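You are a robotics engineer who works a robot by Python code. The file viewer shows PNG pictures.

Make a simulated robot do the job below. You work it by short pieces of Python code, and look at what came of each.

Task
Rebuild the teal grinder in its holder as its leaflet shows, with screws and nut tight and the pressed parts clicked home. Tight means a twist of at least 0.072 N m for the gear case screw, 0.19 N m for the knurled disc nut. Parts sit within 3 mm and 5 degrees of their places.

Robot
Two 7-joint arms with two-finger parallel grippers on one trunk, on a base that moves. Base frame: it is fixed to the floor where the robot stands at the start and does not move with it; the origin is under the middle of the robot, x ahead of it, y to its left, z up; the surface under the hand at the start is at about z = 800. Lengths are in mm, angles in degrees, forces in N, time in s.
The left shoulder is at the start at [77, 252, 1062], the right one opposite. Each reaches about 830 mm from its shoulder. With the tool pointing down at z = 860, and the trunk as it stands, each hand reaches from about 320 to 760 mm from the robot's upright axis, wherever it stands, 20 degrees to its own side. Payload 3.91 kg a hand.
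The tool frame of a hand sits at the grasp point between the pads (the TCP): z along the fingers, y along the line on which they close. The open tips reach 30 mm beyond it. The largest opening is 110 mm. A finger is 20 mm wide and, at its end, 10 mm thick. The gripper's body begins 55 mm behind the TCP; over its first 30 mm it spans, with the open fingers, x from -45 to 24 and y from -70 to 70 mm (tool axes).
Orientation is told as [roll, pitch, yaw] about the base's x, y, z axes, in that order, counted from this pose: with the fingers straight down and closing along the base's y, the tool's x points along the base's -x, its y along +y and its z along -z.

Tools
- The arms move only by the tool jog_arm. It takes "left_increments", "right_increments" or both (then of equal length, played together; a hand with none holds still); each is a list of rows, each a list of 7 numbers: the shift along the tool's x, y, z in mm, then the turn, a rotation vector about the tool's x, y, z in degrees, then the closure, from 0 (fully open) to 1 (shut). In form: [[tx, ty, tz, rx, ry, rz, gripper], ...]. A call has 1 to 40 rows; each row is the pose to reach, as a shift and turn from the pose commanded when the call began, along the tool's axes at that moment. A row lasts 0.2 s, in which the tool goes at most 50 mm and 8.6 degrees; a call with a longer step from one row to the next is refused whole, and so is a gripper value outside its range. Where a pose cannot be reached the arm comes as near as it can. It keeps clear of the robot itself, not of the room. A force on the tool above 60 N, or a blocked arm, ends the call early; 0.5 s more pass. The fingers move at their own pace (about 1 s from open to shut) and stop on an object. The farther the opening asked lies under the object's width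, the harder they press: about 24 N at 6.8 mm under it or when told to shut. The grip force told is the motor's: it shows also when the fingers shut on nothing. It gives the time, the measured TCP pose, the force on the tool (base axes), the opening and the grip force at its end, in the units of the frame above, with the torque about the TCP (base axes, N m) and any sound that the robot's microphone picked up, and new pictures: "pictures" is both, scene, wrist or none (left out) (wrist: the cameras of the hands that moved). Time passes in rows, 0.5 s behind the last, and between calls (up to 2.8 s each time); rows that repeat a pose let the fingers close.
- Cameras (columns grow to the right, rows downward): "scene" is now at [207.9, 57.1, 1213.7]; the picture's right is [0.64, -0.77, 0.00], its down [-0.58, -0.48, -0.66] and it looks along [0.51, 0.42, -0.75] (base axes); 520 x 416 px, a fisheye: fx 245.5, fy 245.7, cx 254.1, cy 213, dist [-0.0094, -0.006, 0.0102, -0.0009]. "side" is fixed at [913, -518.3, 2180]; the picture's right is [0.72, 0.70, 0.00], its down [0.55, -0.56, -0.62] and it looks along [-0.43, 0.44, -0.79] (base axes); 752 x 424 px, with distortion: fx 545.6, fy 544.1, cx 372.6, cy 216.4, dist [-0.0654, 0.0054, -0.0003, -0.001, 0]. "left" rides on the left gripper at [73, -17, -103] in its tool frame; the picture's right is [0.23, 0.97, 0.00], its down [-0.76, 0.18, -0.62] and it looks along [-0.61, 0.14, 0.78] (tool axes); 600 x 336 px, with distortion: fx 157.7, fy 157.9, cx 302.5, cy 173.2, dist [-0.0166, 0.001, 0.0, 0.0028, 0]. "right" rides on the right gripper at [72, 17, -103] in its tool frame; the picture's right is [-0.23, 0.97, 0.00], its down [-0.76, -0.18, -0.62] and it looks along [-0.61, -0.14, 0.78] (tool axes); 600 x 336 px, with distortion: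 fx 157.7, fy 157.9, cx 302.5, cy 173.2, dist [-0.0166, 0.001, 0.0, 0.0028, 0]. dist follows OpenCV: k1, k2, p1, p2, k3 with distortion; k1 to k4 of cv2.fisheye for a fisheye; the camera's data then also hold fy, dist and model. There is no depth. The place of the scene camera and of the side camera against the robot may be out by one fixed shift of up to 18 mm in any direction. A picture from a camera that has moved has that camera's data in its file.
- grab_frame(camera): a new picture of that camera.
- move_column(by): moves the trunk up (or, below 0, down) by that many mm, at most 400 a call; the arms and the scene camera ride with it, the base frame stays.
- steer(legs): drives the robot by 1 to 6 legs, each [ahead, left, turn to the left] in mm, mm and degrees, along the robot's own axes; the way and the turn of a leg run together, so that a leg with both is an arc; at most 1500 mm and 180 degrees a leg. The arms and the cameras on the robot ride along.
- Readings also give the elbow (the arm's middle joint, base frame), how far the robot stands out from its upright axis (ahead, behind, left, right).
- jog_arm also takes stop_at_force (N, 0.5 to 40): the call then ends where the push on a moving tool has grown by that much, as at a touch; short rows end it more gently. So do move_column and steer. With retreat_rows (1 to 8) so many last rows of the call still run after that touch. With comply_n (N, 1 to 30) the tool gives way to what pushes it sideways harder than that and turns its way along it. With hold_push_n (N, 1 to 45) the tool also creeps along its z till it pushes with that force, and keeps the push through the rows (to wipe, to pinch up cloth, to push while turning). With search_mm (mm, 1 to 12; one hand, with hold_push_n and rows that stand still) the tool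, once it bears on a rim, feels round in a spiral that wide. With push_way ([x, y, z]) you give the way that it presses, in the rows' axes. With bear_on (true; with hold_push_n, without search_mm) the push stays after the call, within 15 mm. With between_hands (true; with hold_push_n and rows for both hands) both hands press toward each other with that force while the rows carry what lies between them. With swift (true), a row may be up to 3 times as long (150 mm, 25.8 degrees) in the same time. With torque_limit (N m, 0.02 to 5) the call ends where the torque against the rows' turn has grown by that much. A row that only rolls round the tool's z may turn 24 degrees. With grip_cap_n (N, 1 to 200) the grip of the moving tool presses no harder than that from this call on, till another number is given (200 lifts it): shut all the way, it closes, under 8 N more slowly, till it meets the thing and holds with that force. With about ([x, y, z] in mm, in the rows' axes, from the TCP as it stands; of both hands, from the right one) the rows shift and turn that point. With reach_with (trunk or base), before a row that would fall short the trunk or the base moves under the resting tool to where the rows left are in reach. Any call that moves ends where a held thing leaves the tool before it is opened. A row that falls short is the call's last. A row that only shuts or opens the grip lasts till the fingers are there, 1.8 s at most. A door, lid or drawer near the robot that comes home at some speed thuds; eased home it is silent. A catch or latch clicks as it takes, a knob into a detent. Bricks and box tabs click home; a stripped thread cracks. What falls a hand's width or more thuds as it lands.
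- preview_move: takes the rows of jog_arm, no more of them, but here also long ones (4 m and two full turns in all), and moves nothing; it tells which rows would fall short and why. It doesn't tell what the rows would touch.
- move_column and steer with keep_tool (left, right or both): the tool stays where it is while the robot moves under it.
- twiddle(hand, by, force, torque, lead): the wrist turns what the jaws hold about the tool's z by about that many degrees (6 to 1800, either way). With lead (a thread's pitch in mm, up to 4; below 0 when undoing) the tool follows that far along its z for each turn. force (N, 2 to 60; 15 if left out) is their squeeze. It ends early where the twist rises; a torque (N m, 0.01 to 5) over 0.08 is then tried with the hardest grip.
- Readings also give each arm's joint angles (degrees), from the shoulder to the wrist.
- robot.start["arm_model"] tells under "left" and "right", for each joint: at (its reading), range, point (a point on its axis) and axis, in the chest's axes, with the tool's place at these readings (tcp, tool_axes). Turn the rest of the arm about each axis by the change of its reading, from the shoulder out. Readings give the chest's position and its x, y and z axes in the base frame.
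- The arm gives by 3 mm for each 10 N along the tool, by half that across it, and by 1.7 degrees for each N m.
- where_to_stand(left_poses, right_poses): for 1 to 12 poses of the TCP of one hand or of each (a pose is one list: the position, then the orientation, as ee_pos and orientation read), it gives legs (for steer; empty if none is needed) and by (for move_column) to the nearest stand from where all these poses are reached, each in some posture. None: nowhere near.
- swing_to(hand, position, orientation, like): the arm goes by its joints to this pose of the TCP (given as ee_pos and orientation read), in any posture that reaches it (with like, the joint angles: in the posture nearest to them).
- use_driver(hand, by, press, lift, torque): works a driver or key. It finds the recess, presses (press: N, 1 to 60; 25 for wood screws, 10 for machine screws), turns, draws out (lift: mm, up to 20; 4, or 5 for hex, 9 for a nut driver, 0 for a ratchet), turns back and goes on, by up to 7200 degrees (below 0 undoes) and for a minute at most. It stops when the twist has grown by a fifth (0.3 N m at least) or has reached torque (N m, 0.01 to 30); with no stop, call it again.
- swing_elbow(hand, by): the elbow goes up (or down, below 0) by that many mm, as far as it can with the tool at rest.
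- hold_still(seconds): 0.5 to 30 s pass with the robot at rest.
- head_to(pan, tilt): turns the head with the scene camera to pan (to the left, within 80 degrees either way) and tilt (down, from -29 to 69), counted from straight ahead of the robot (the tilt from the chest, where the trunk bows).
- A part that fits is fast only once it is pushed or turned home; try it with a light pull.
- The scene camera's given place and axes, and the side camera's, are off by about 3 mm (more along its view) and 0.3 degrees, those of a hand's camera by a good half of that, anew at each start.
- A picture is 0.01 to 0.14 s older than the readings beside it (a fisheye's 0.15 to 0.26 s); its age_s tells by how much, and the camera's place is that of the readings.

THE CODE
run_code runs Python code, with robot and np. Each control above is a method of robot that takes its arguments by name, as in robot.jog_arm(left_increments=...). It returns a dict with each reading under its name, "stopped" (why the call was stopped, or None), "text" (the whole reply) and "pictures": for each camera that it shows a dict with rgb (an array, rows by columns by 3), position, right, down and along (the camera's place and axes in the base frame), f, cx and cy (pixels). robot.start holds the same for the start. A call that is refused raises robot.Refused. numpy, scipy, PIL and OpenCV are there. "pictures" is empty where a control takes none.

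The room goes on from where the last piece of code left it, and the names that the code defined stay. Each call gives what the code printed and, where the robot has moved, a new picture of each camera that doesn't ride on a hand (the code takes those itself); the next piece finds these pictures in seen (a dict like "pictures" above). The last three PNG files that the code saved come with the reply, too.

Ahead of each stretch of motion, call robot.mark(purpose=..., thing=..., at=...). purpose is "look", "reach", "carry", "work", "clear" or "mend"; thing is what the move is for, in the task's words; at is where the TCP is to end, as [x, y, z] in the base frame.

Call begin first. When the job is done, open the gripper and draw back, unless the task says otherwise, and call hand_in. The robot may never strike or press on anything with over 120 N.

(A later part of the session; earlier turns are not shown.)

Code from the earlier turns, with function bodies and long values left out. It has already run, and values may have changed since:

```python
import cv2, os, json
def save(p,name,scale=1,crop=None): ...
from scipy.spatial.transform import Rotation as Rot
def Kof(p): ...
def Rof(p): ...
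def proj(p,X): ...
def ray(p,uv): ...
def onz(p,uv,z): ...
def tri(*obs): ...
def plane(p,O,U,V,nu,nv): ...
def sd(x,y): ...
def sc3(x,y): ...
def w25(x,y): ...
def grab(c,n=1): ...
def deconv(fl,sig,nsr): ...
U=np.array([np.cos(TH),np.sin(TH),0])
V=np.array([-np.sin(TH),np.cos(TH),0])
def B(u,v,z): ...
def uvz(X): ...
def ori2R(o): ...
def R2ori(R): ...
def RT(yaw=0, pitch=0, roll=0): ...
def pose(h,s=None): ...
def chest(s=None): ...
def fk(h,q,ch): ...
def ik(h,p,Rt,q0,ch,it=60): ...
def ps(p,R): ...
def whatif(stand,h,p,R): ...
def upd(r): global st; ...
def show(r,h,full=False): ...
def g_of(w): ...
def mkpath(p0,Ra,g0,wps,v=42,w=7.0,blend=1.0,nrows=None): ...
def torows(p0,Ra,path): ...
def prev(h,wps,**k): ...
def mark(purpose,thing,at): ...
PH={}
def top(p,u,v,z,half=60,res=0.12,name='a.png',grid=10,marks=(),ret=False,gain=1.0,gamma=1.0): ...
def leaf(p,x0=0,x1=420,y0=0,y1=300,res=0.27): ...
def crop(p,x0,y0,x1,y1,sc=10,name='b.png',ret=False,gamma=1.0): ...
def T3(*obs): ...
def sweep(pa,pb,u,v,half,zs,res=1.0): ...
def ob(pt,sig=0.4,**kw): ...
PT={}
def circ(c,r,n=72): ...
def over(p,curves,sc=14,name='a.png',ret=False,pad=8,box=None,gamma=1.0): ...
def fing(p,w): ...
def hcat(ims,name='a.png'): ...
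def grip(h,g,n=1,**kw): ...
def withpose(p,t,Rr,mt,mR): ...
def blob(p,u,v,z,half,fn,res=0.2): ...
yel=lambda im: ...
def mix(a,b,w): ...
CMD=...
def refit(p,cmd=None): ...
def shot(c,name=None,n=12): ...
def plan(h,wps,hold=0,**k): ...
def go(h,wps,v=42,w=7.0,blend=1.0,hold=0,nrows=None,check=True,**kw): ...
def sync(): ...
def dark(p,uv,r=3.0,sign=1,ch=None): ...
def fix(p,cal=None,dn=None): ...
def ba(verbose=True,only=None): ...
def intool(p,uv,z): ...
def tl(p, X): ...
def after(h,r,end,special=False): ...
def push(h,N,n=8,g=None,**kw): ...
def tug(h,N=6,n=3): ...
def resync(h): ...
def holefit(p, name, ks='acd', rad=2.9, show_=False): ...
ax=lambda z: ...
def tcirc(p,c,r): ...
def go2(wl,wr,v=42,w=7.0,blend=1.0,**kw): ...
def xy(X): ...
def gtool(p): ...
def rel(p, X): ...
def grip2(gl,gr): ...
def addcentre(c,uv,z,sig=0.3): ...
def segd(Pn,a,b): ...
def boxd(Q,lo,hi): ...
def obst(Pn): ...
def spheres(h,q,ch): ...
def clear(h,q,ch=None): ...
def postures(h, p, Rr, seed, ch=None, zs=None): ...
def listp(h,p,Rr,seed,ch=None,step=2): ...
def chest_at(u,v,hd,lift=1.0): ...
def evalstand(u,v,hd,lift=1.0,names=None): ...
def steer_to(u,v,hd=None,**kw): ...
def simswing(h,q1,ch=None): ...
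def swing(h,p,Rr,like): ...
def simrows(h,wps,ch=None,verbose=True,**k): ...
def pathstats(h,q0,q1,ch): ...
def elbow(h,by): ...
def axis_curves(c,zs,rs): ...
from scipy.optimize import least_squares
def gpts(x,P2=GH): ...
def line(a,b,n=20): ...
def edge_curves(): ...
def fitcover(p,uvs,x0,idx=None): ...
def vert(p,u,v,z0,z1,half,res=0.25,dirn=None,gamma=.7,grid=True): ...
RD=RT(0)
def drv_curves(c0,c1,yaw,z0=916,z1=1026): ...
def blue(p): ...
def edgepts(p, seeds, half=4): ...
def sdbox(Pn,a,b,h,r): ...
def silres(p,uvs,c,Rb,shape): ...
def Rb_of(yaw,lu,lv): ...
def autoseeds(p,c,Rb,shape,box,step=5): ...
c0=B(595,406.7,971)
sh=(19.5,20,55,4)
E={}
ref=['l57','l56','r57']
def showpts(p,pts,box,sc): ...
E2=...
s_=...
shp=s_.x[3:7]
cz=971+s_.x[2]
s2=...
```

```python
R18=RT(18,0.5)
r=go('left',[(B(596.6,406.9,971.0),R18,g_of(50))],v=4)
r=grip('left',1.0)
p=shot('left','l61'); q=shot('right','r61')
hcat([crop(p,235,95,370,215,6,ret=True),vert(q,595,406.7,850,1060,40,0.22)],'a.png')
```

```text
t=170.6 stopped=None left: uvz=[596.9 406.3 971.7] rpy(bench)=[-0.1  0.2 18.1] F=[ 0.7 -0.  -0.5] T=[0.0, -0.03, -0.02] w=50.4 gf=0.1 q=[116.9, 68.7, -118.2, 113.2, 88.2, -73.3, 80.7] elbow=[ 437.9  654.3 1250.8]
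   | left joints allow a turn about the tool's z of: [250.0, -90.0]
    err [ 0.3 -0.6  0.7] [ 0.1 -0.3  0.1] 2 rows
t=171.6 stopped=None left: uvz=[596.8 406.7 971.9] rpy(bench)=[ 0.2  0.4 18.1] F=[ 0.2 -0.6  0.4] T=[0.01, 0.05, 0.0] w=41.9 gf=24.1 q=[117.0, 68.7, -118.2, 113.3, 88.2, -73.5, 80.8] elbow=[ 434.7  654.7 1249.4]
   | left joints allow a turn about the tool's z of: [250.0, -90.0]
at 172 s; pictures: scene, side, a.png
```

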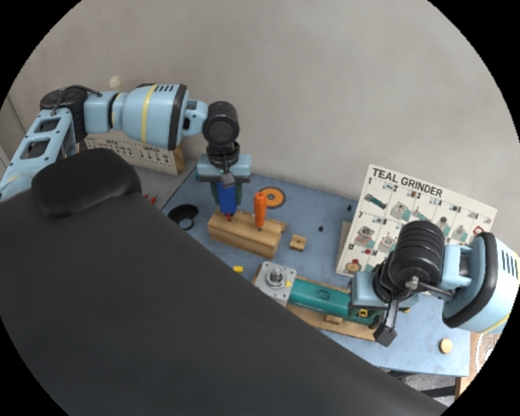

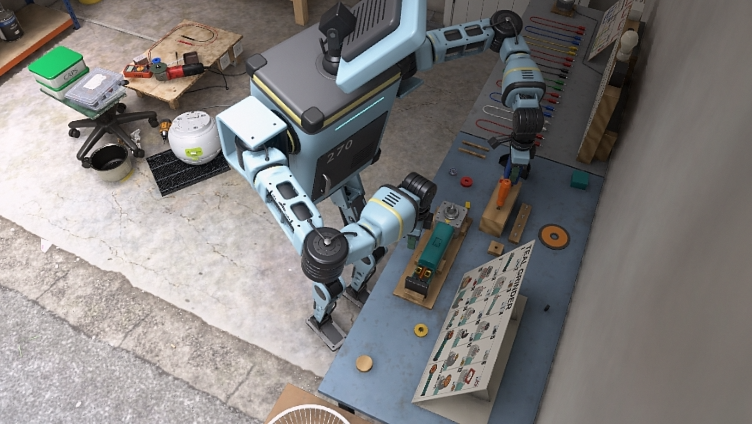

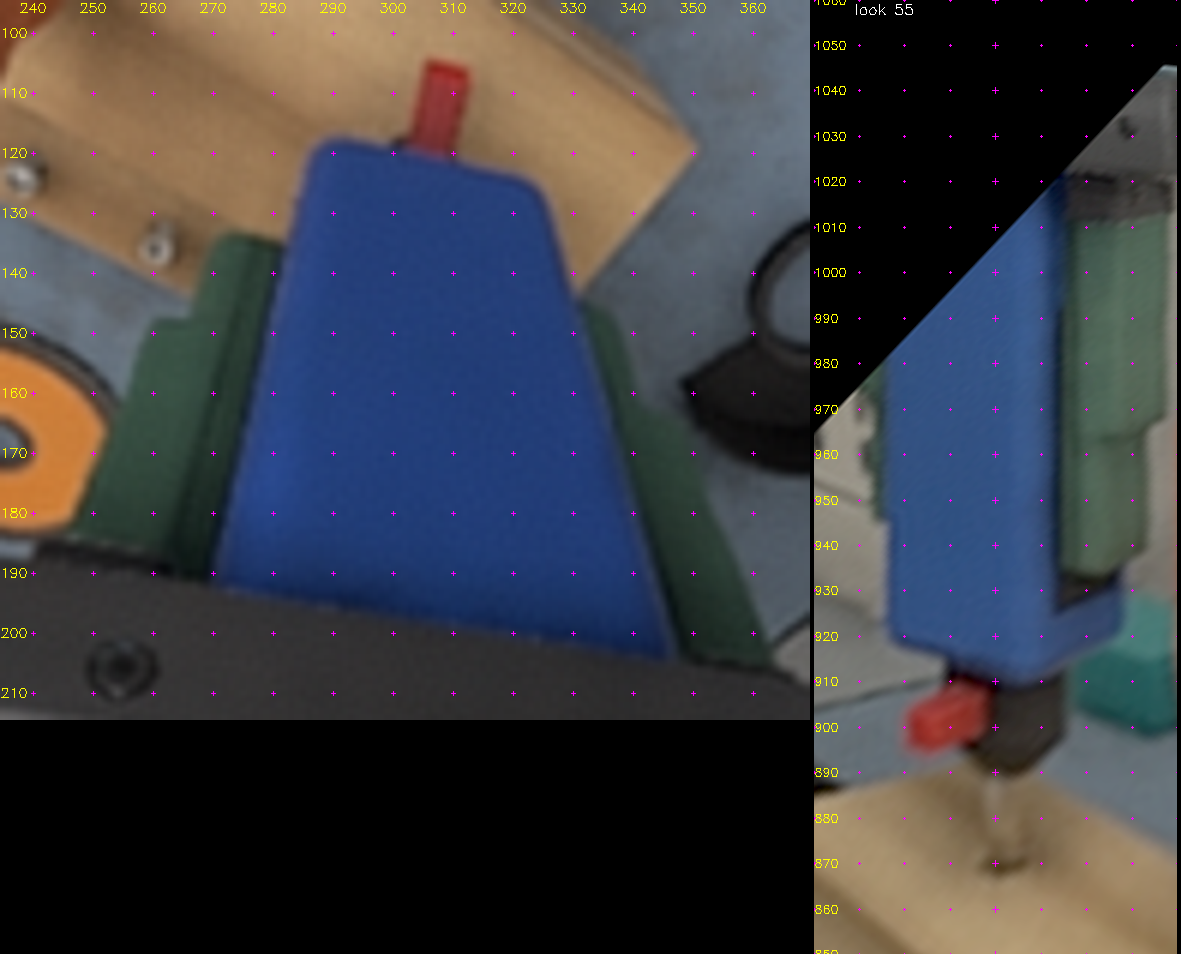

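```python
mark('carry','electric driver',B(670.6,406.8,985))
r=go('left',[(B(596.8,406.9,1000),RT(14,0.4),1.0),(B(596.5,406.8,1052),RD,1.0)],v=22)
p=shot('left','l62'); q=shot('right','r62')
hcat([crop(p,270,90,340,150,12,ret=True),vert(q,595,406.7,850,1010,40,0.16)],'a.png')
```

```text
t=173.2 stopped=None left: uvz=[ 597.8  407.1 1052.5] rpy(bench)=[ 0.   0.2 -0.1] F=[-0.6 -0.6 -3. ] T=[0.01, 0.03, 0.0] w=42.0 gf=23.3 q=[126.5, 70.4, -114.3, 115.0, 95.4, -84.1, 61.7] elbow=[ 427.7  663.6 1272.3]
   | left joints allow a turn about the tool's z of: [230.0, -110.0]
    err [1.3 0.3 0.5] [-0.06  0.19 -0.1 ] 6 rows
at 173 s; pictures: scene, side, a.png
```

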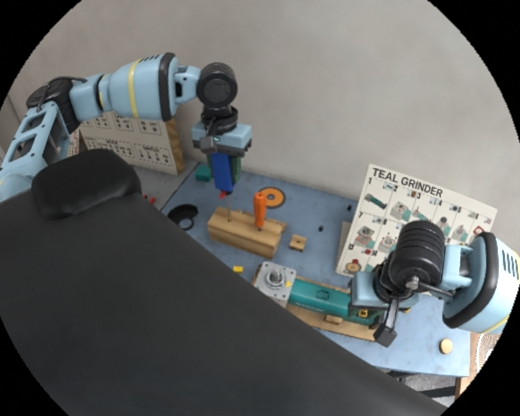

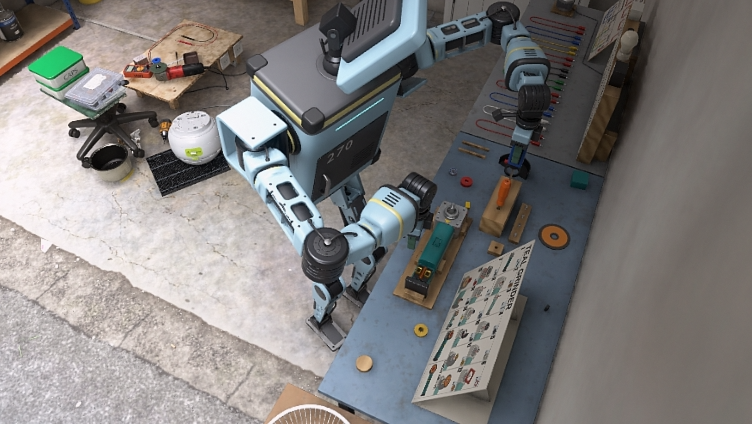

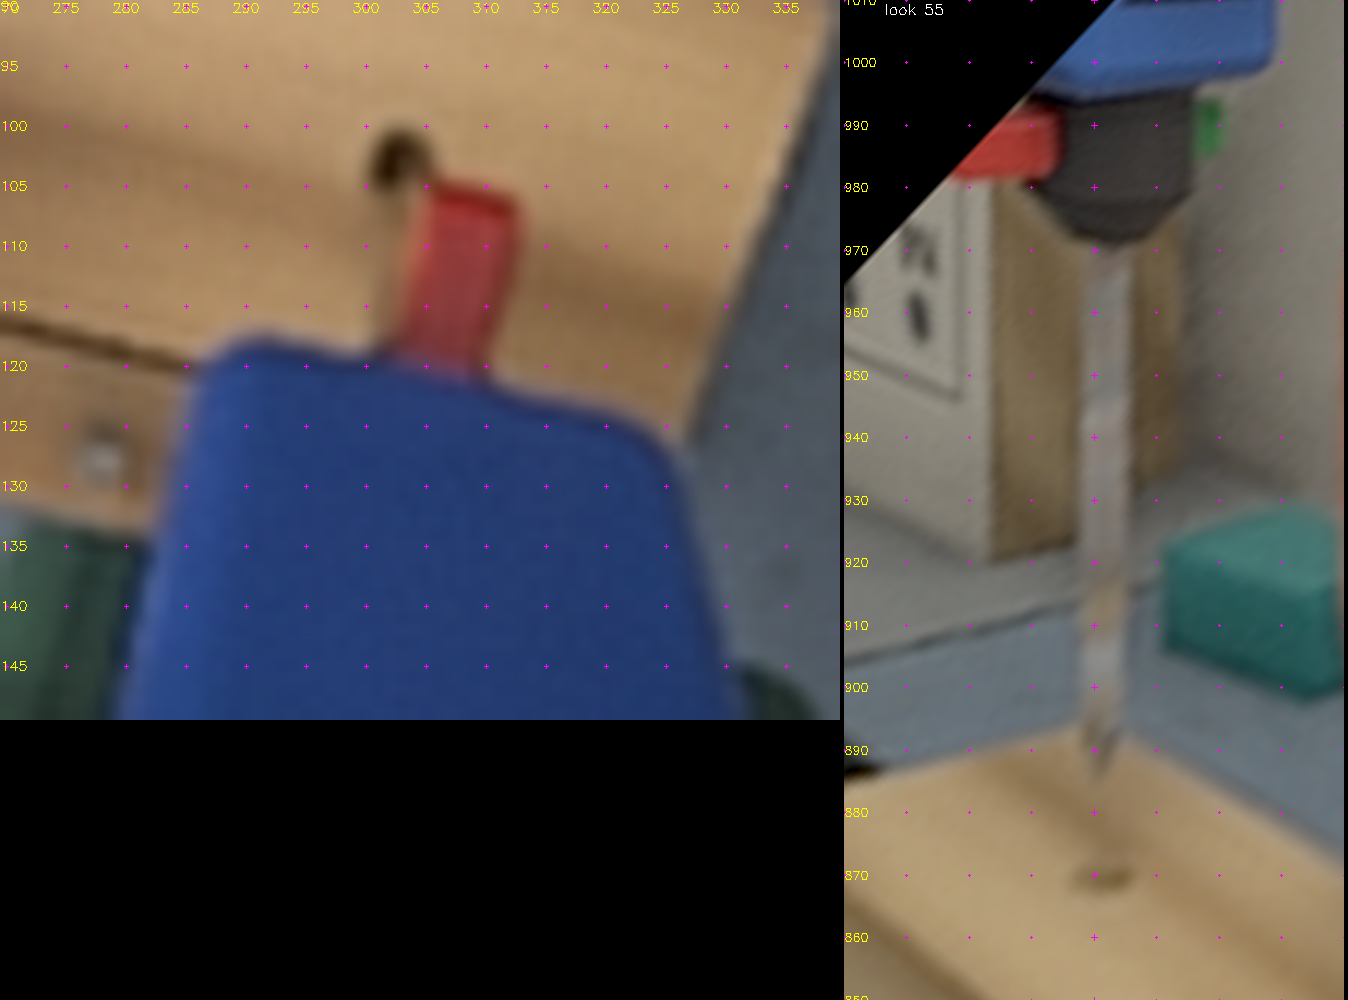

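```python
s=shot('scene','s62',n=12); d=shot('side','d62')
p=PH['l62'];q=PH['r62']
ax=lambda ph,off=(0,0): np.array([tl(p,[off[0]*z/168.5,off[1]*z/168.5,z])[0] for z in np.linspace(60,168.5,12)])
hole=circ(B(595.3,406.9,870),4.5)
hcat([over(p,[ax(p),hole],22,box=(290,92,322,126),ret=True),over(q,[ax(q),hole],12,box=(485,190,560,260),ret=True),over(s,[ax(s),hole],18,box=(210,188,246,230),ret=True)],'a.png')
hcat([vert(s,595,406.7,850,1010,30,0.16),vert(q,595,406.7,850,1010,30,0.16),vert(d,595,406.7,850,1010,30,0.16),vert(PH['r57'],595,406.7,850,1010,30,0.16)],'b.png')
print(uvz(p['tool'][0]),R2ori(p['tool'][1]), uvz(tl(p,[0,0,168.5])[0]))
```

```text
[ 596.9  406.9 1052.1] [-1.65597976e-02  1.03247915e-01  1.89192394e+01] [596.6 406.9 883.6]
at 173 s; pictures: a.png, b.png
```

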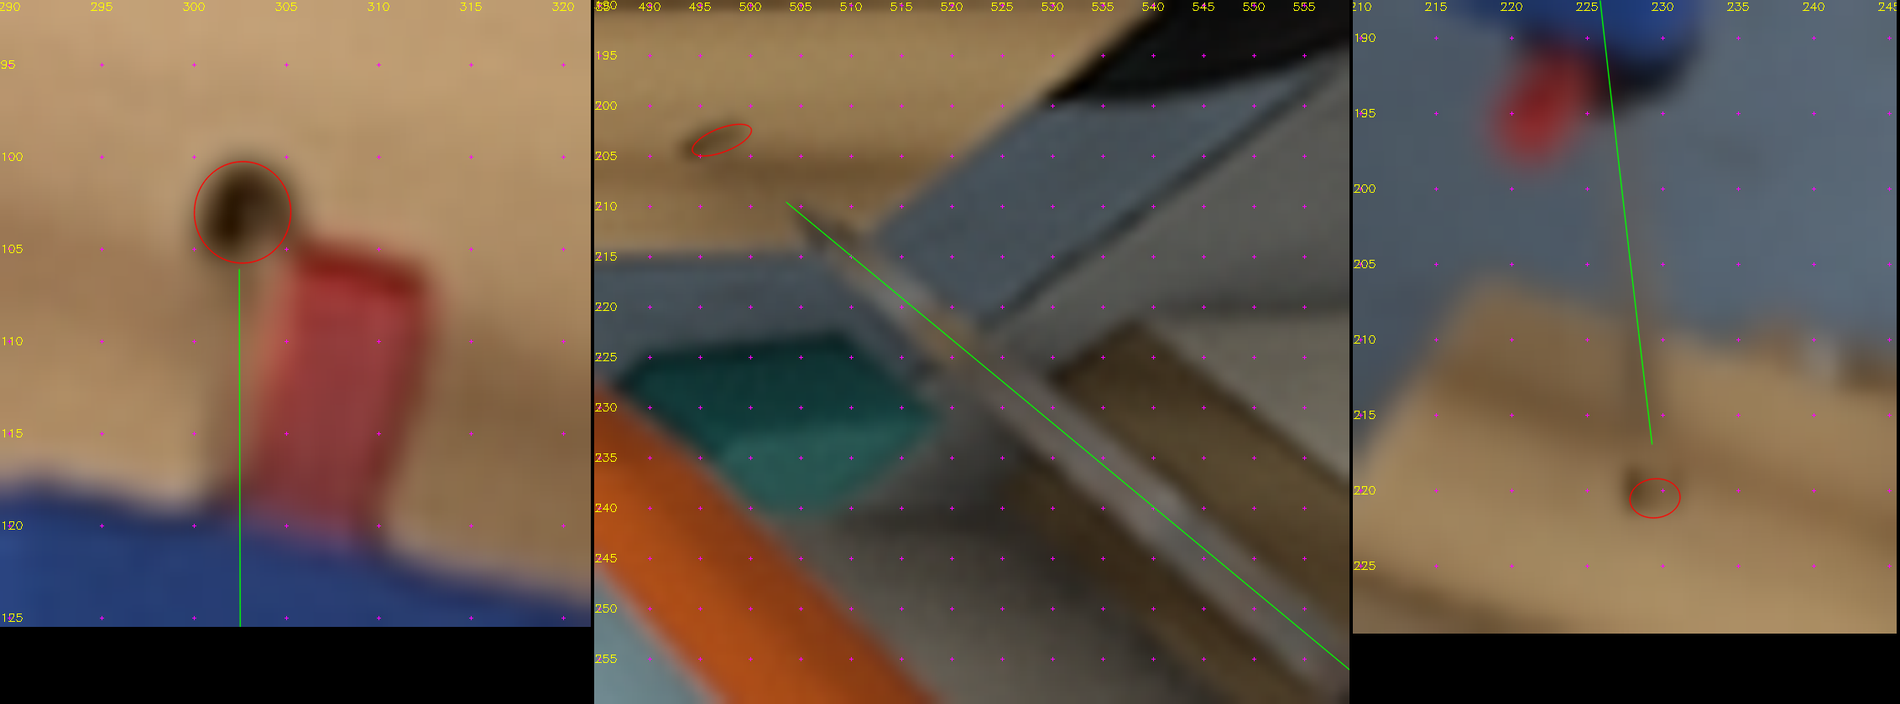

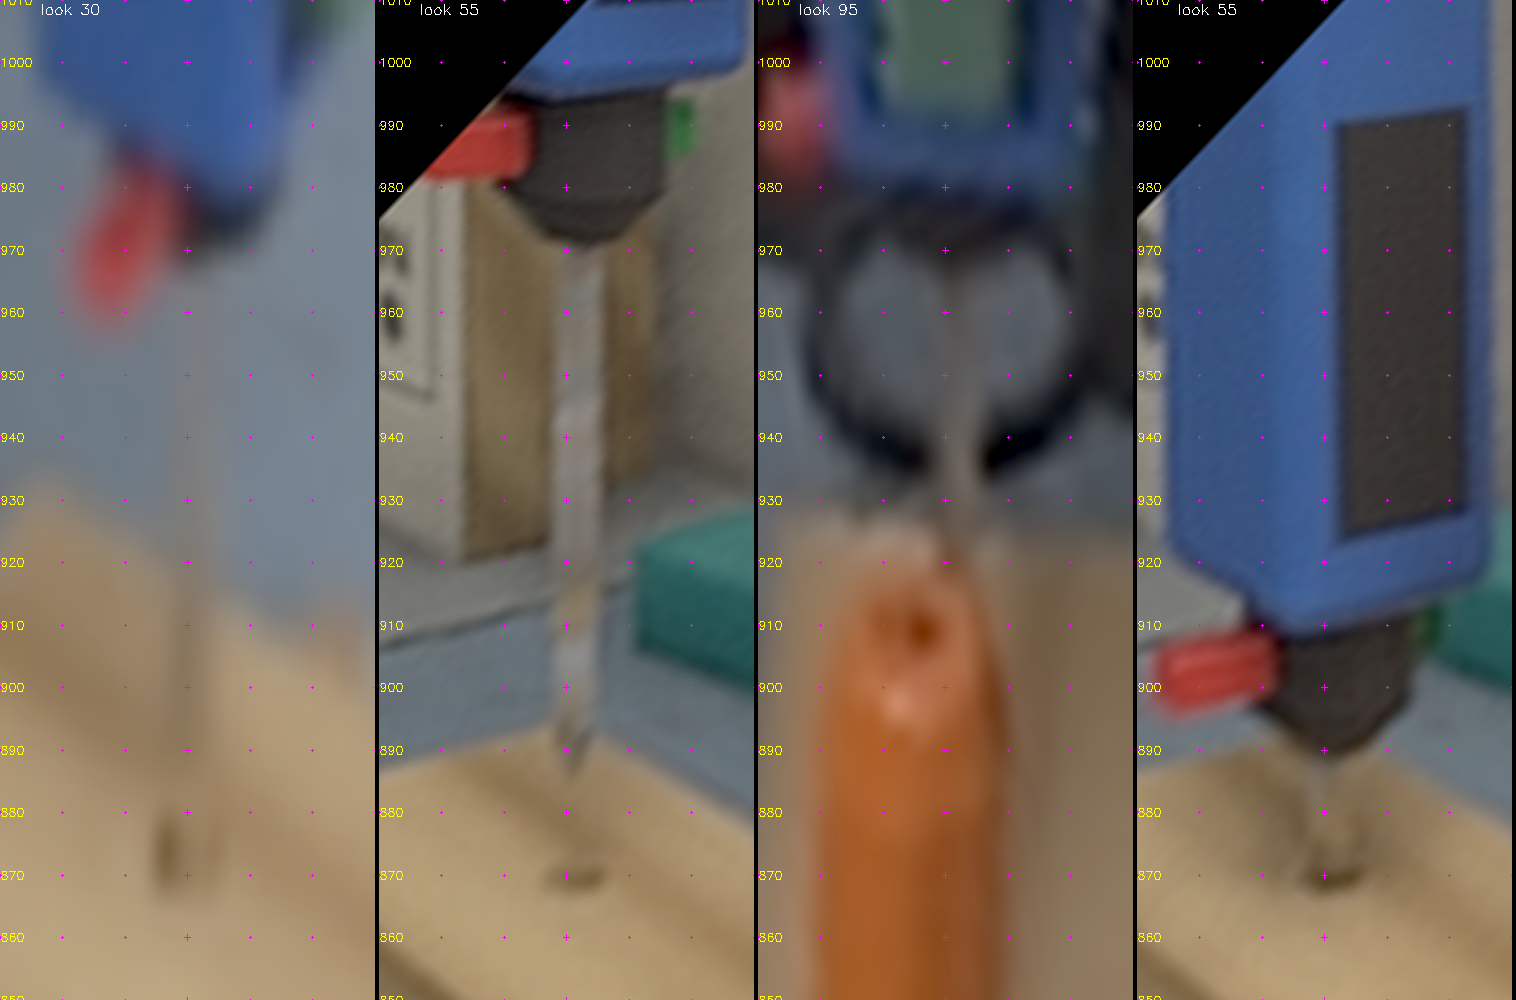

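```python
TIP=np.array([1.5,0,168.5])
def tcp_for(X,Rr=None): Rr=RD if Rr is None else Rr; return np.asarray(X)-Rr@TIP
mark('reach','gear case screw',tcp_for(PT['sc4']+[0,0,6]))
t=tcp_for(PT['sc4']+[0,0,6]); print(uvz(t))
r=go('left',[(xy(t)+[0,0,1054],RD,1.0),(t,RD,1.0)],v=26)
p=shot('left','l63')
def screwview(p,names=('sc1','sc2','sc3','sc4'),box=(235,75,345,135),sc=16):
    tipl=np.array([tl(p,TIP-[0,0,a])[0] for a in (20,0)]); t0=tl(p,TIP)[0]
    return over(p,[circ(PT[n],4.7) for n in names]+[tipl,circ(np.r_[t0[:2],825.5],1.0)],sc,box=box,ret=True,gamma=.8)
hcat([screwview(p)])
```

```text
[672.2 406.8 999.8]
t=175.0 stopped=None left: uvz=[ 672.8  404.7 1000.4] rpy(bench)=[-0.  -0.3  0.1] F=[-0.7  0.2 -2.6] T=[-0.01, 0.03, 0.03] w=42.0 gf=24.1 q=[118.0, 61.6, -115.3, 96.6, 94.8, -76.1, 52.0] elbow=[ 464.7  624.3 1264.4]
   | left joints allow a turn about the tool's z of: [220.0, -120.0]
    err [ 0.6 -2.1  0.6] [ 0.1  -0.28  0.1 ] 7 rows
at 175 s; pictures: scene, side, a.png
```

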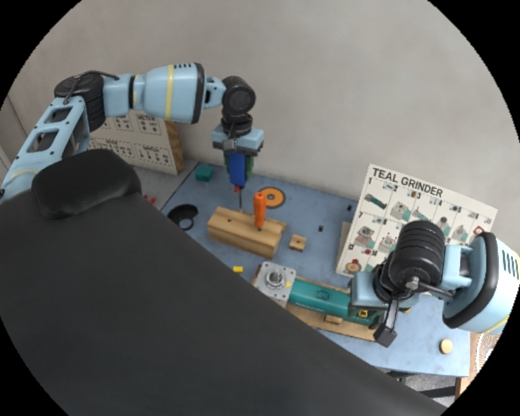

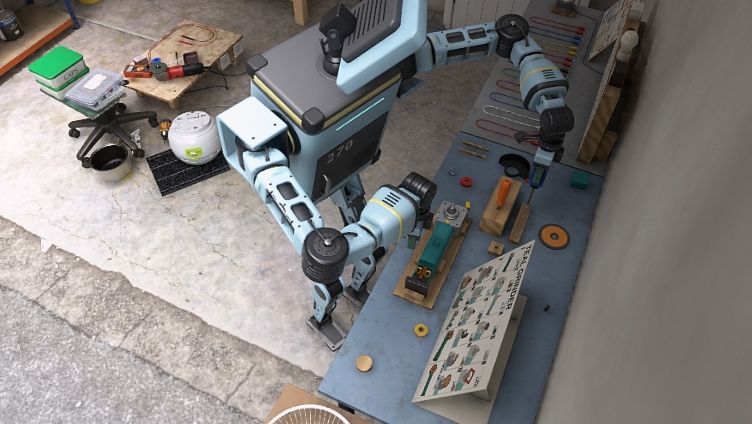

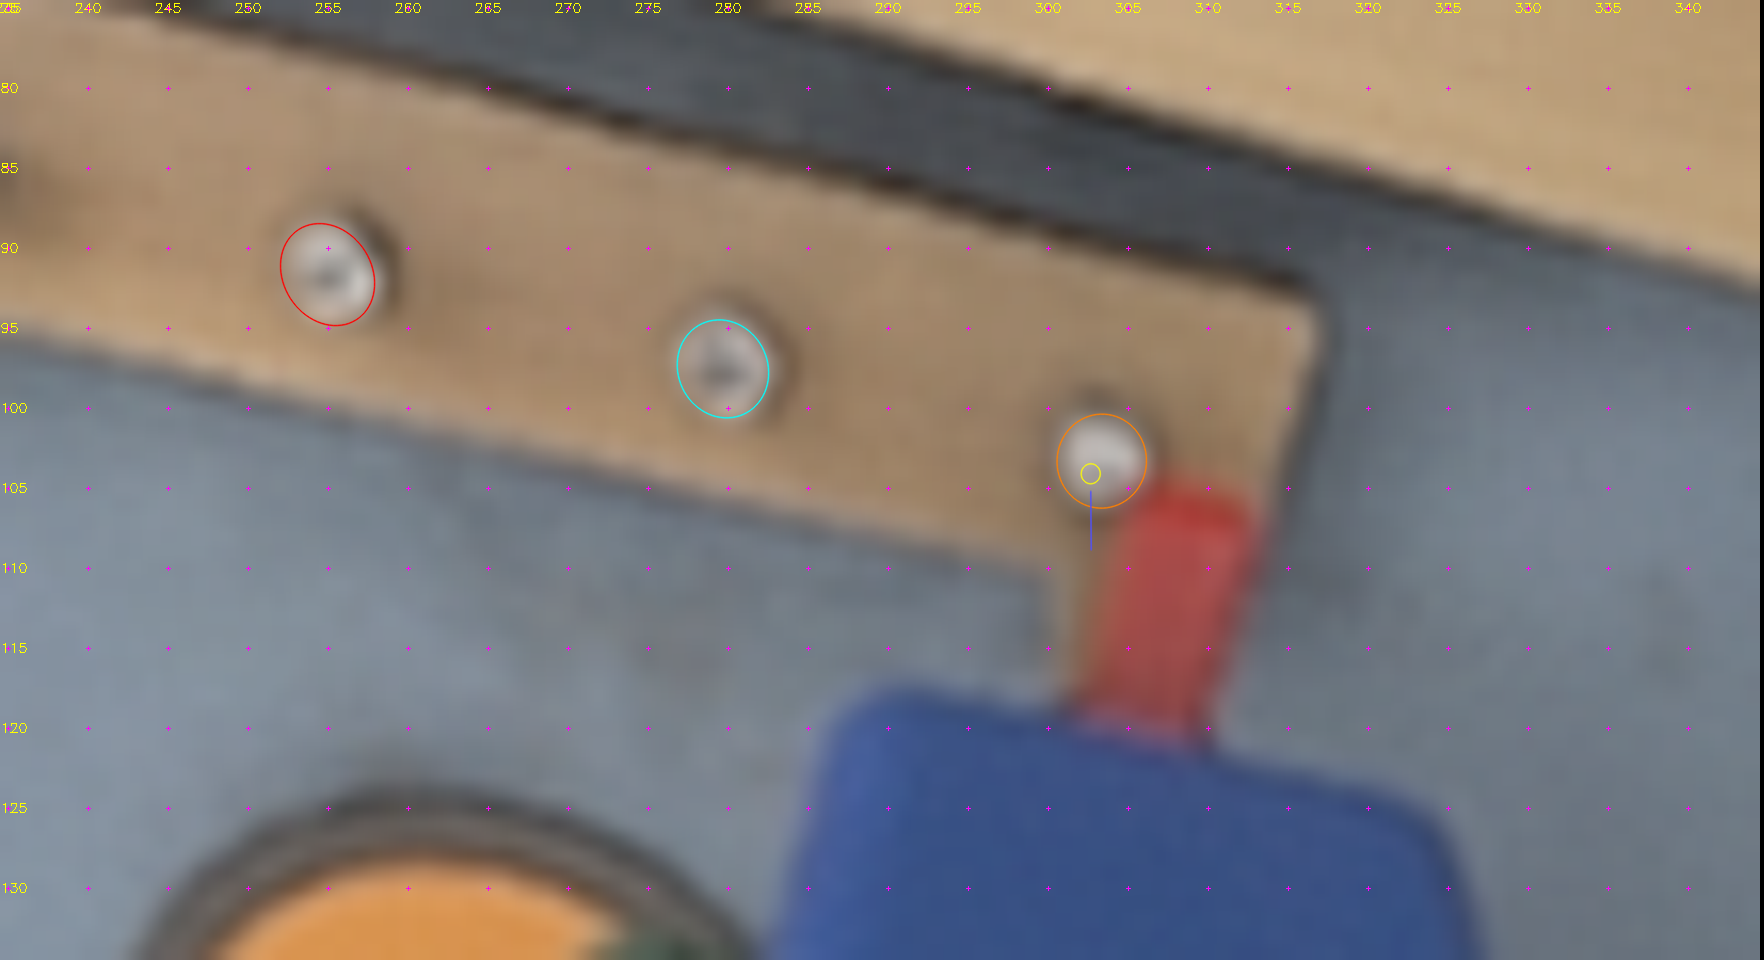

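```python
def multi(c,name,n):
    p=grab(c,n); p['raw']=p['rgb']; p['cam']=c; p['rgb']=deconv(p['fl'],0.7,0.01).astype(np.uint8); PH[name]=fix(p); return p
d=multi('side','d63',16); s=multi('scene','s63',16)
hcat([vert(d,670.6,406.8,800,930,24,0.13,gamma=.6),vert(s,670.6,406.8,800,930,24,0.13),vert(PH['d62'],670.6,406.8,800,930,24,0.13,gamma=.6)],'b.png')
print(uvz(tl(p,TIP)[0]))
```

```text
[672.1 405.9 831.7]
at 175 s; pictures: b.png
```

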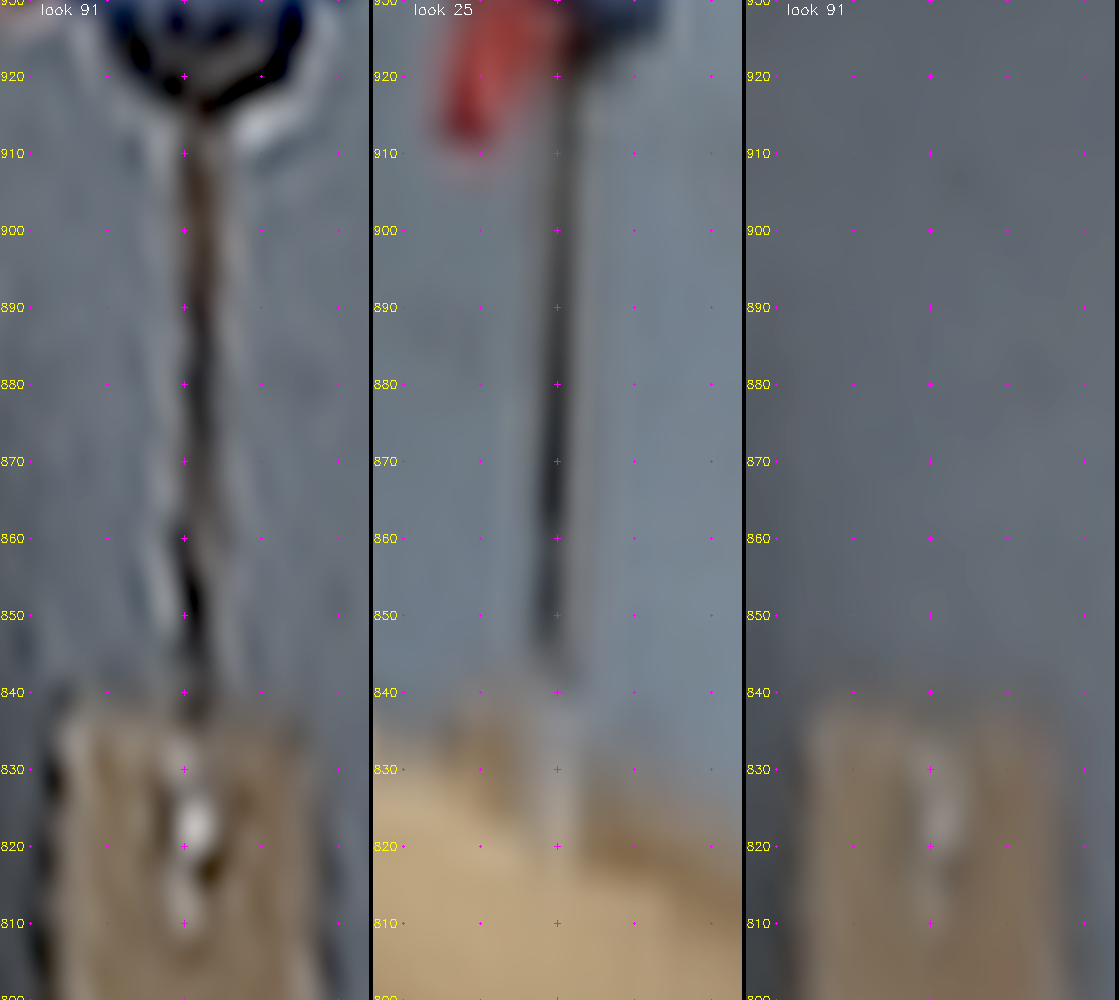

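```python
mark('work','gear case screw',t+[0,0,12])
r=upd(robot.use_driver(hand='left',by=360,press=6,lift=20)); resync('left'); show(r,'left')
p=shot('left','l64'); d=multi('side','d64',12); s=multi('scene','s64',12)
hcat([screwview(p,box=(270,80,325,130),sc=18),vert(d,670.6,406.8,800,930,24,0.14,gamma=.6),vert(s,670.6,406.8,800,930,24,0.14)],'b.png')
```

```text
t=273.8 stopped=nothing hangs on the bit left: uvz=[ 671.7  405.6 1028.8] rpy(bench)=[-0.2 -0.9  0. ] F=[-0.3 -0.3 -3. ] T=[-0.01, 0.0, 0.02] w=42.0 gf=23.8 q=[114.4, 63.5, -105.4, 97.8, 93.0, -82.4, 52.5] elbow=[ 458.7  628.3 1252.2]
   | turned: 0.0
   | stopped: nothing hangs on the bit
at 274 s; pictures: scene, side, b.png
```

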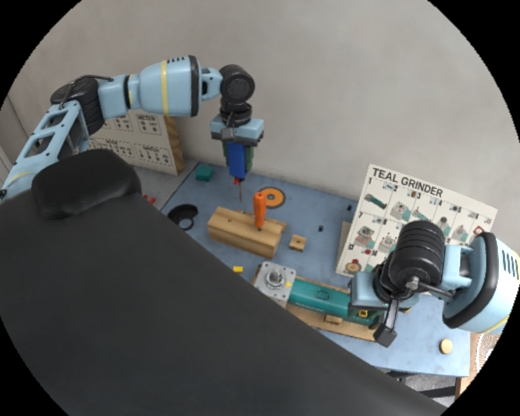

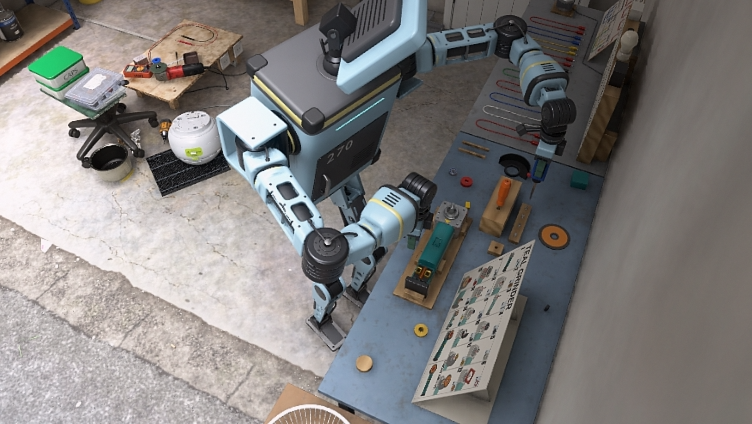

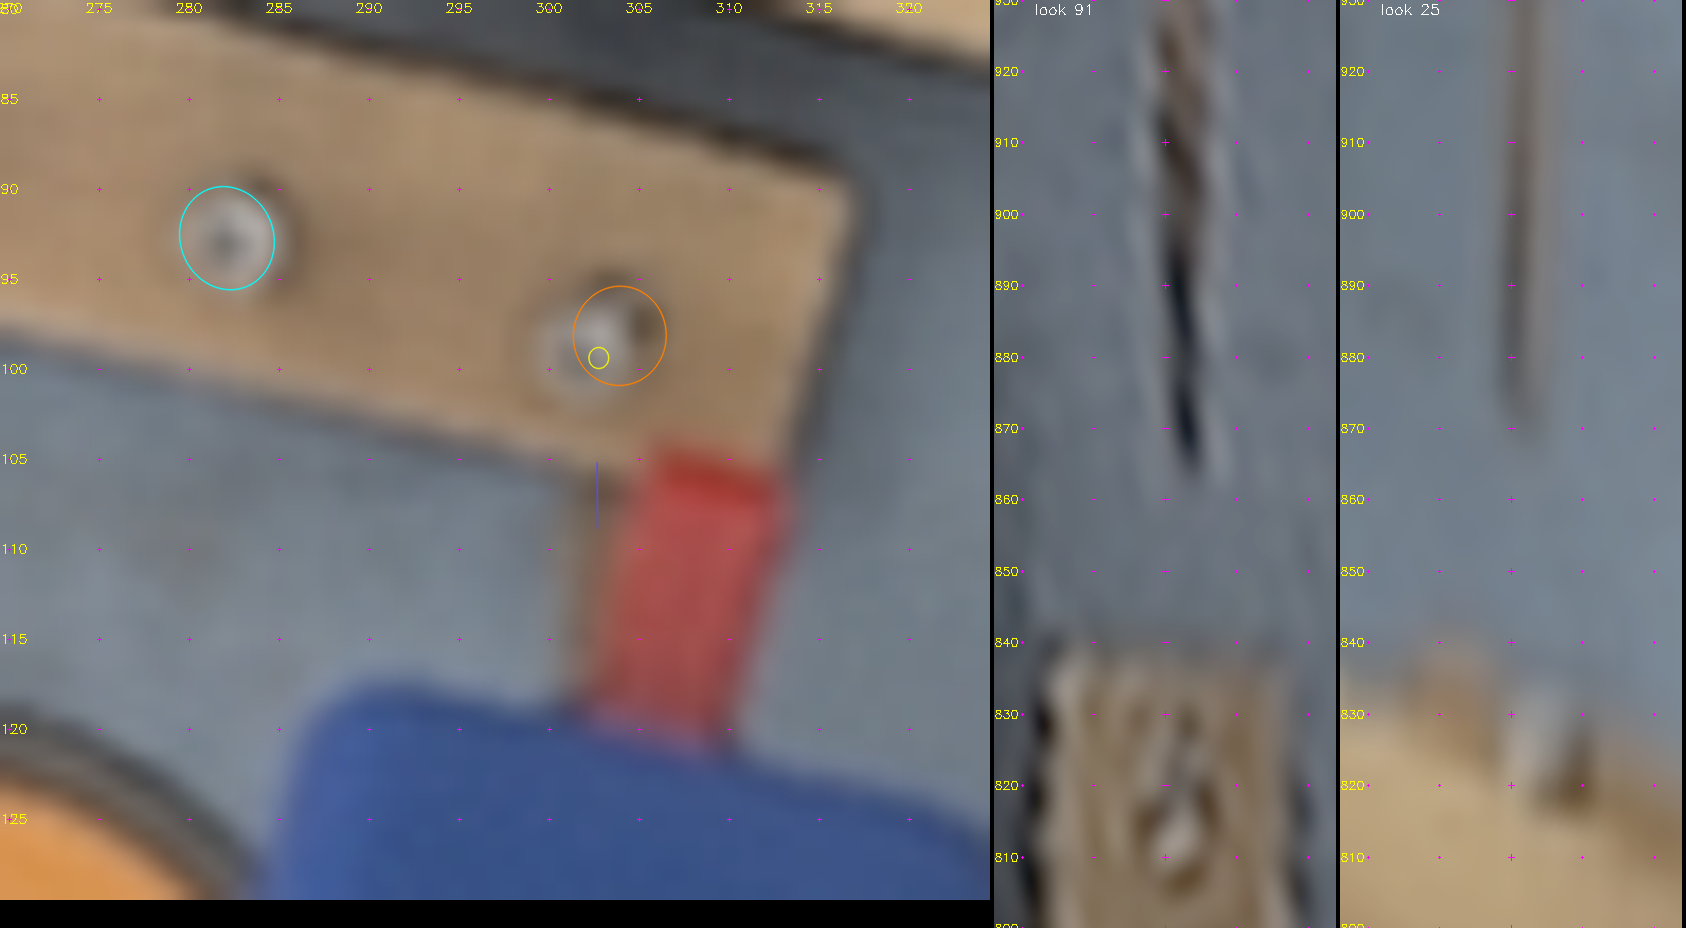

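```python
p=PH['l64']
h4=onz(p,(301.8,99.0),825.2); print(uvz(h4))
mark('mend','gear case screw',tcp_for(h4))
t=tcp_for(h4*0.8+PT['sc4']*0.2+[0,0,3.5])
r=go('left',[(t,RD,1.0)],v=12)
p=shot('left','l65'); d=multi('side','d65',12); s=multi('scene','s65',12)
hcat([screwview(p,box=(270,85,325,130),sc=20),vert(d,670.6,406.8,800,900,24,0.12,gamma=.6),vert(s,670.6,406.8,800,900,24,0.12)],'b.png')
```

```text
[673.  403.4 825.2]
t=275.2 stopped=None left: uvz=[674.1 404.5 996.7] rpy(bench)=[ 0.1 -0.1 -0.1] F=[ 0.4  0.7 -2.6] T=[-0.03, 0.0, -0.01] w=42.0 gf=24.0 q=[110.5, 62.3, -106.0, 96.1, 91.6, -79.2, 52.3] elbow=[ 464.3  624.4 1243.1]
   | left joints allow a turn about the tool's z of: [220.0, -120.0]
    err [ 0.1  0.4 -0.5] [ 0.13 -0.06 -0.1 ] 5 rows
at 275 s; pictures: scene, side, b.png
```

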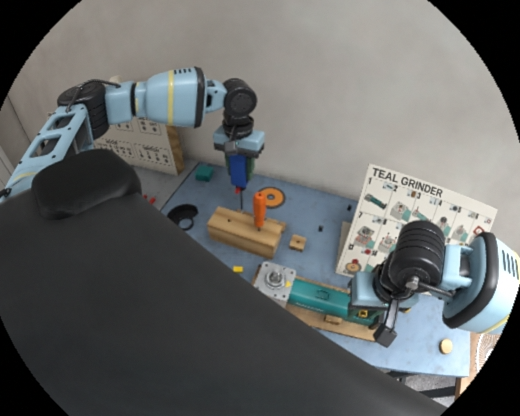

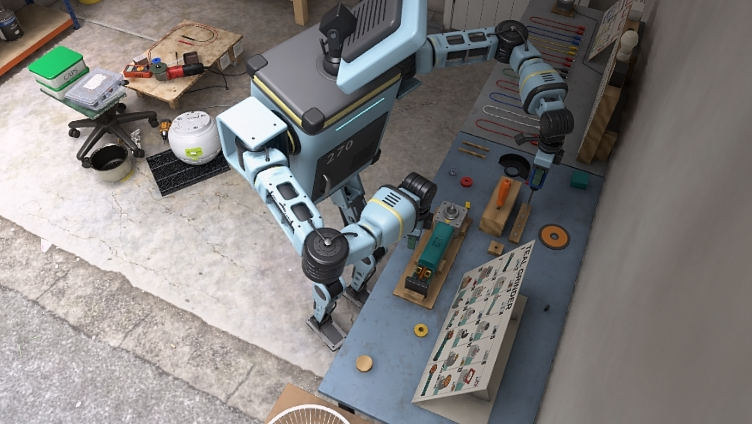

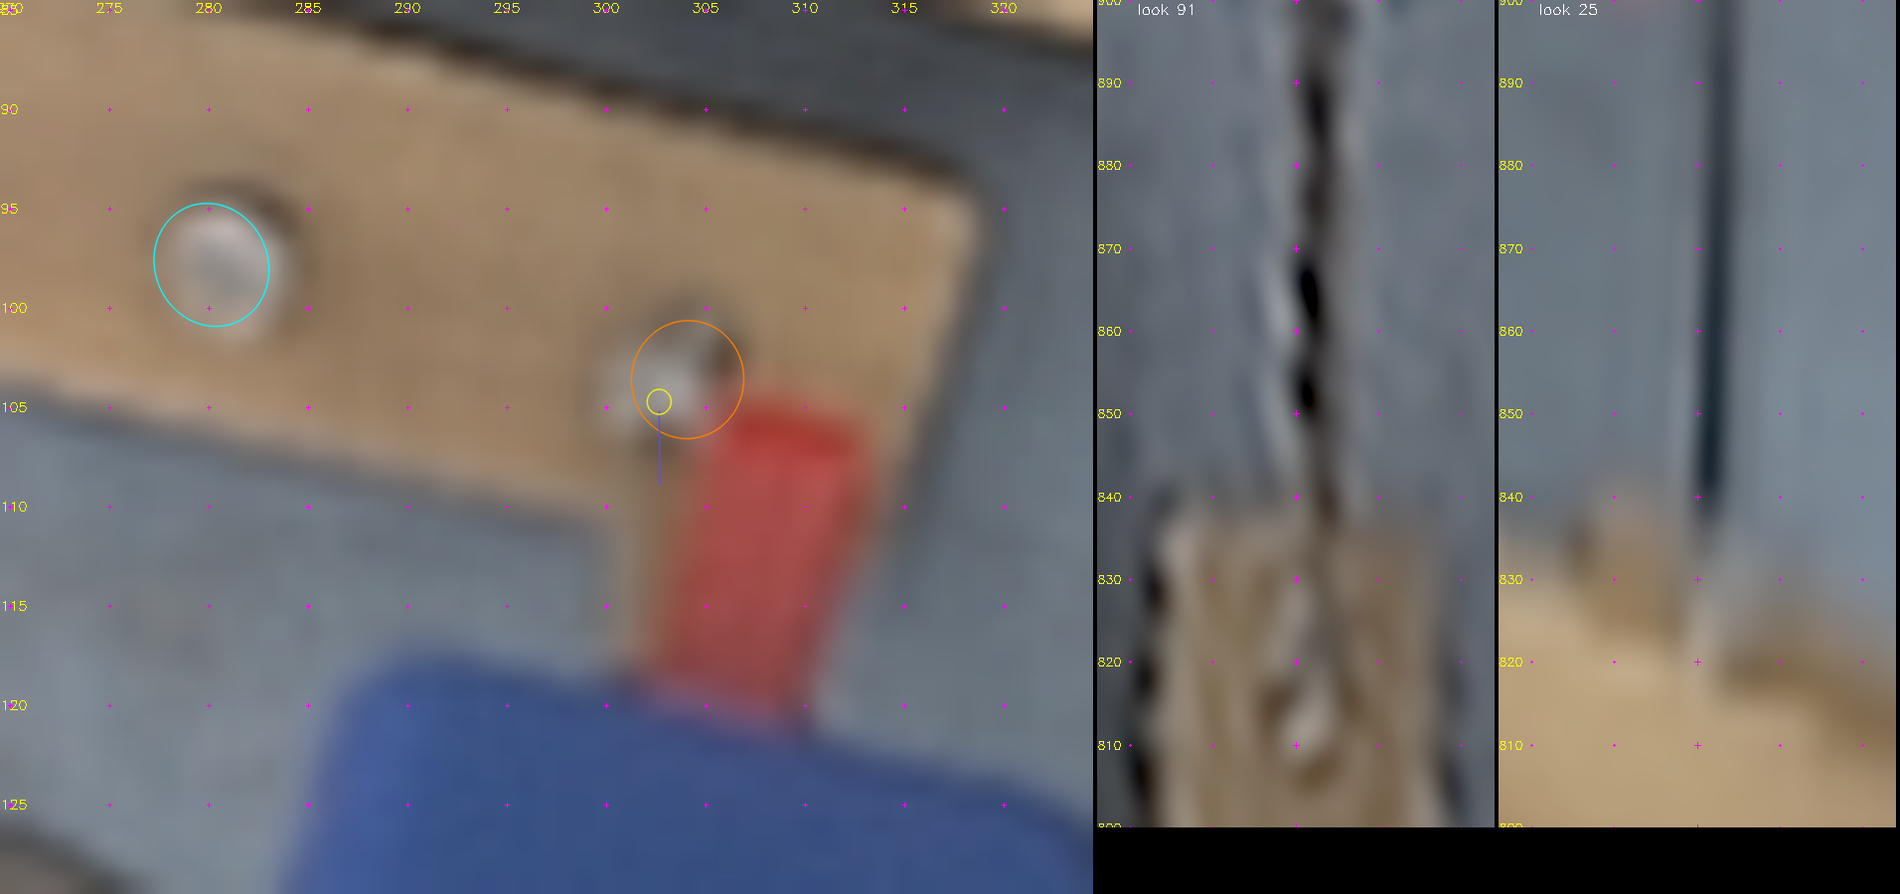

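```python
pc,Rc=CMD['left']; print(uvz(pc))
r=go('left',[(pc-[0,0,10],Rc,1.0)],v=0.8,stop_at_force=2.5)
print(r['text'])
p=shot('left','l66')
hcat([screwview(p,box=(270,85,325,130),sc=20)],'b.png')
```

```text
[674.  404.2 997.1]
t=278.4 stopped=stopped in row 13 (left hand): the force on the tool changed by as much as was asked; the commanded pose now lies on the row's line, as far along as the tool got left: uvz=[673.8 403.9 987.7] rpy(bench)=[ 0.1 -0.1 -0.1] F=[-0.6 -0.1 -2.4] T=[0.0, 0.03, -0.03] w=42.0 gf=23.3 q=[109.7, 62.1, -106.1, 96.0, 91.2, -78.4, 52.3] elbow=[ 463.8  623.3 1241.5]
   | left joints allow a turn about the tool's z of: [220.0, -120.0]
   | stopped in row 13 (left hand): the force on the tool changed by as much as was asked; the commanded pose now lies on the row's line, as far along as the tool got
    err [-0.2 -0.2  0.6] [ 0.09 -0.04 -0.07] 15 rows
time: 278.4
left_ee_pos: [505.6, 601.3, 987.7]
left_orientation: [0.1, -0.1, 18.9]
left_contact_force: [-0.5, -0.3, -2.4]
left_torque: [0.0, 0.03, -0.03]
left_gripper_width: 42.0
left_gripper_force: 23.3
left_joint angles: [109.7, 62.1, -106.1, 96.0, 91.2, -78.4, 52.3]
left_elbow: [235.6, 740.3, 1241.5]
right_ee_pos: [381.4, 183.3, 964.2]
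right_orientation: [-0.3, 0.2, 28.8]
right_contact_force: [-0.3, -0.6, -0.2]
right_torque: [0.0, 0.01, 0.02]
right_gripper_width: 32.0
right_gripper_force: 0.0
right_joint angles: [97.3, 18.7, -96.4, 112.9, -99.5, 85.0, -113.7]
right_elbow: [379.3, -123.6, 1185.7]
left joints allow a turn about the tool's z of: [220.0, -120.0]
trunk travel left (down, up): [-484.0, 30.0]
robot x, y, heading: [29.6, 207.4, -0.0]
stands out: [528.0, 280.0, 605.0, 388.0]
chest position: [37.0, 208.8, 1236.6]
chest axes: [[0.969, -0.0001, -0.2472], [0.0, 1.0, -0.0001], [0.2472, 0.0001, 0.969]]
head pan, tilt: [39.5, 49.0]
stopped in row 13 (left hand): the force on the tool changed by as much as was asked; the commanded pose now lies on the row's line, as far along as the tool got
at 278 s; pictures: scene, side, b.png
```

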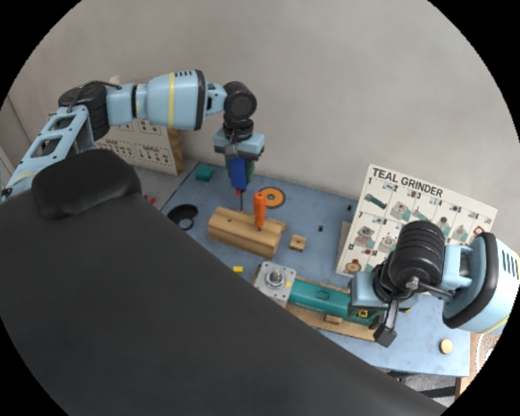

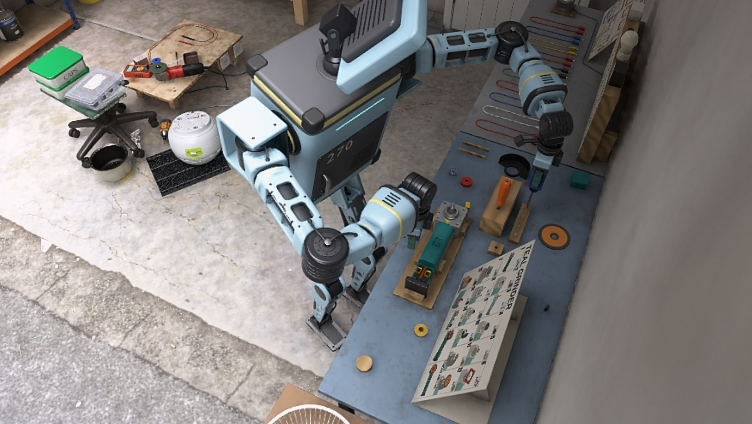

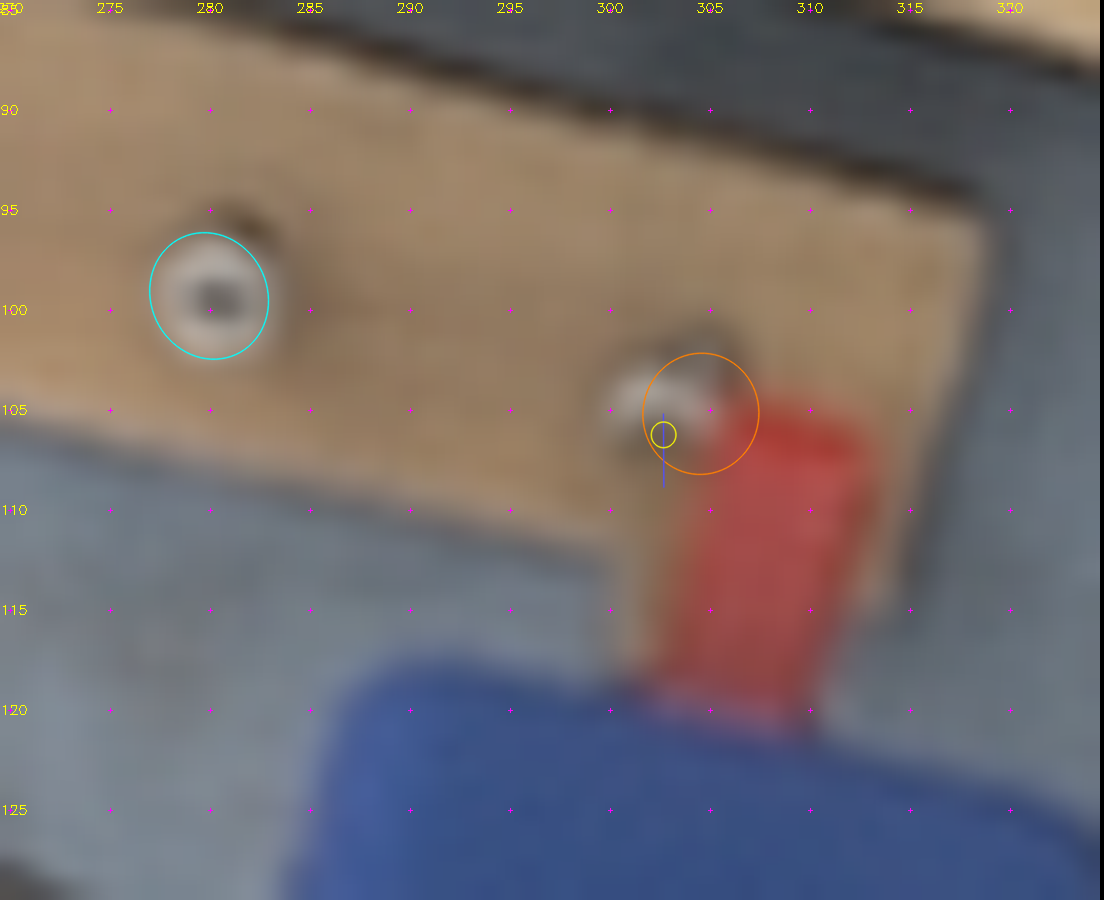

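```python
pc,Rc=CMD['left']; print(uvz(pc))
r=go('left',[(pc-[0,0,1.3],Rc,1.0),(pc+B(-1.8,2.9,-1.3),Rc,1.0)],v=1.2,blend=0,hold=3)
print(r.get('left_mean force'))
p=shot('left','l67')
hcat([screwview(p,box=(270,85,325,130),sc=20)],'b.png')
```

```text
[673.8 403.9 987.7]
t=280.2 stopped=None left: uvz=[671.4 407.1 987.9] rpy(bench)=[ 0.1 -0.1 -0.1] F=[-0.2  0.3  0.8] T=[0.02, 0.0, 0.02] w=42.0 gf=23.2 q=[109.6, 62.8, -106.1, 96.5, 91.0, -78.5, 52.3] elbow=[ 462.4  629.3 1236.9]
   | left joints allow a turn about the tool's z of: [220.0, -120.0]
    err [-0.6  0.3  1.5] [0. 0. 0.] 9 rows
[-0.06, -0.12, 0.31]
at 280 s; pictures: scene, side, b.png
```

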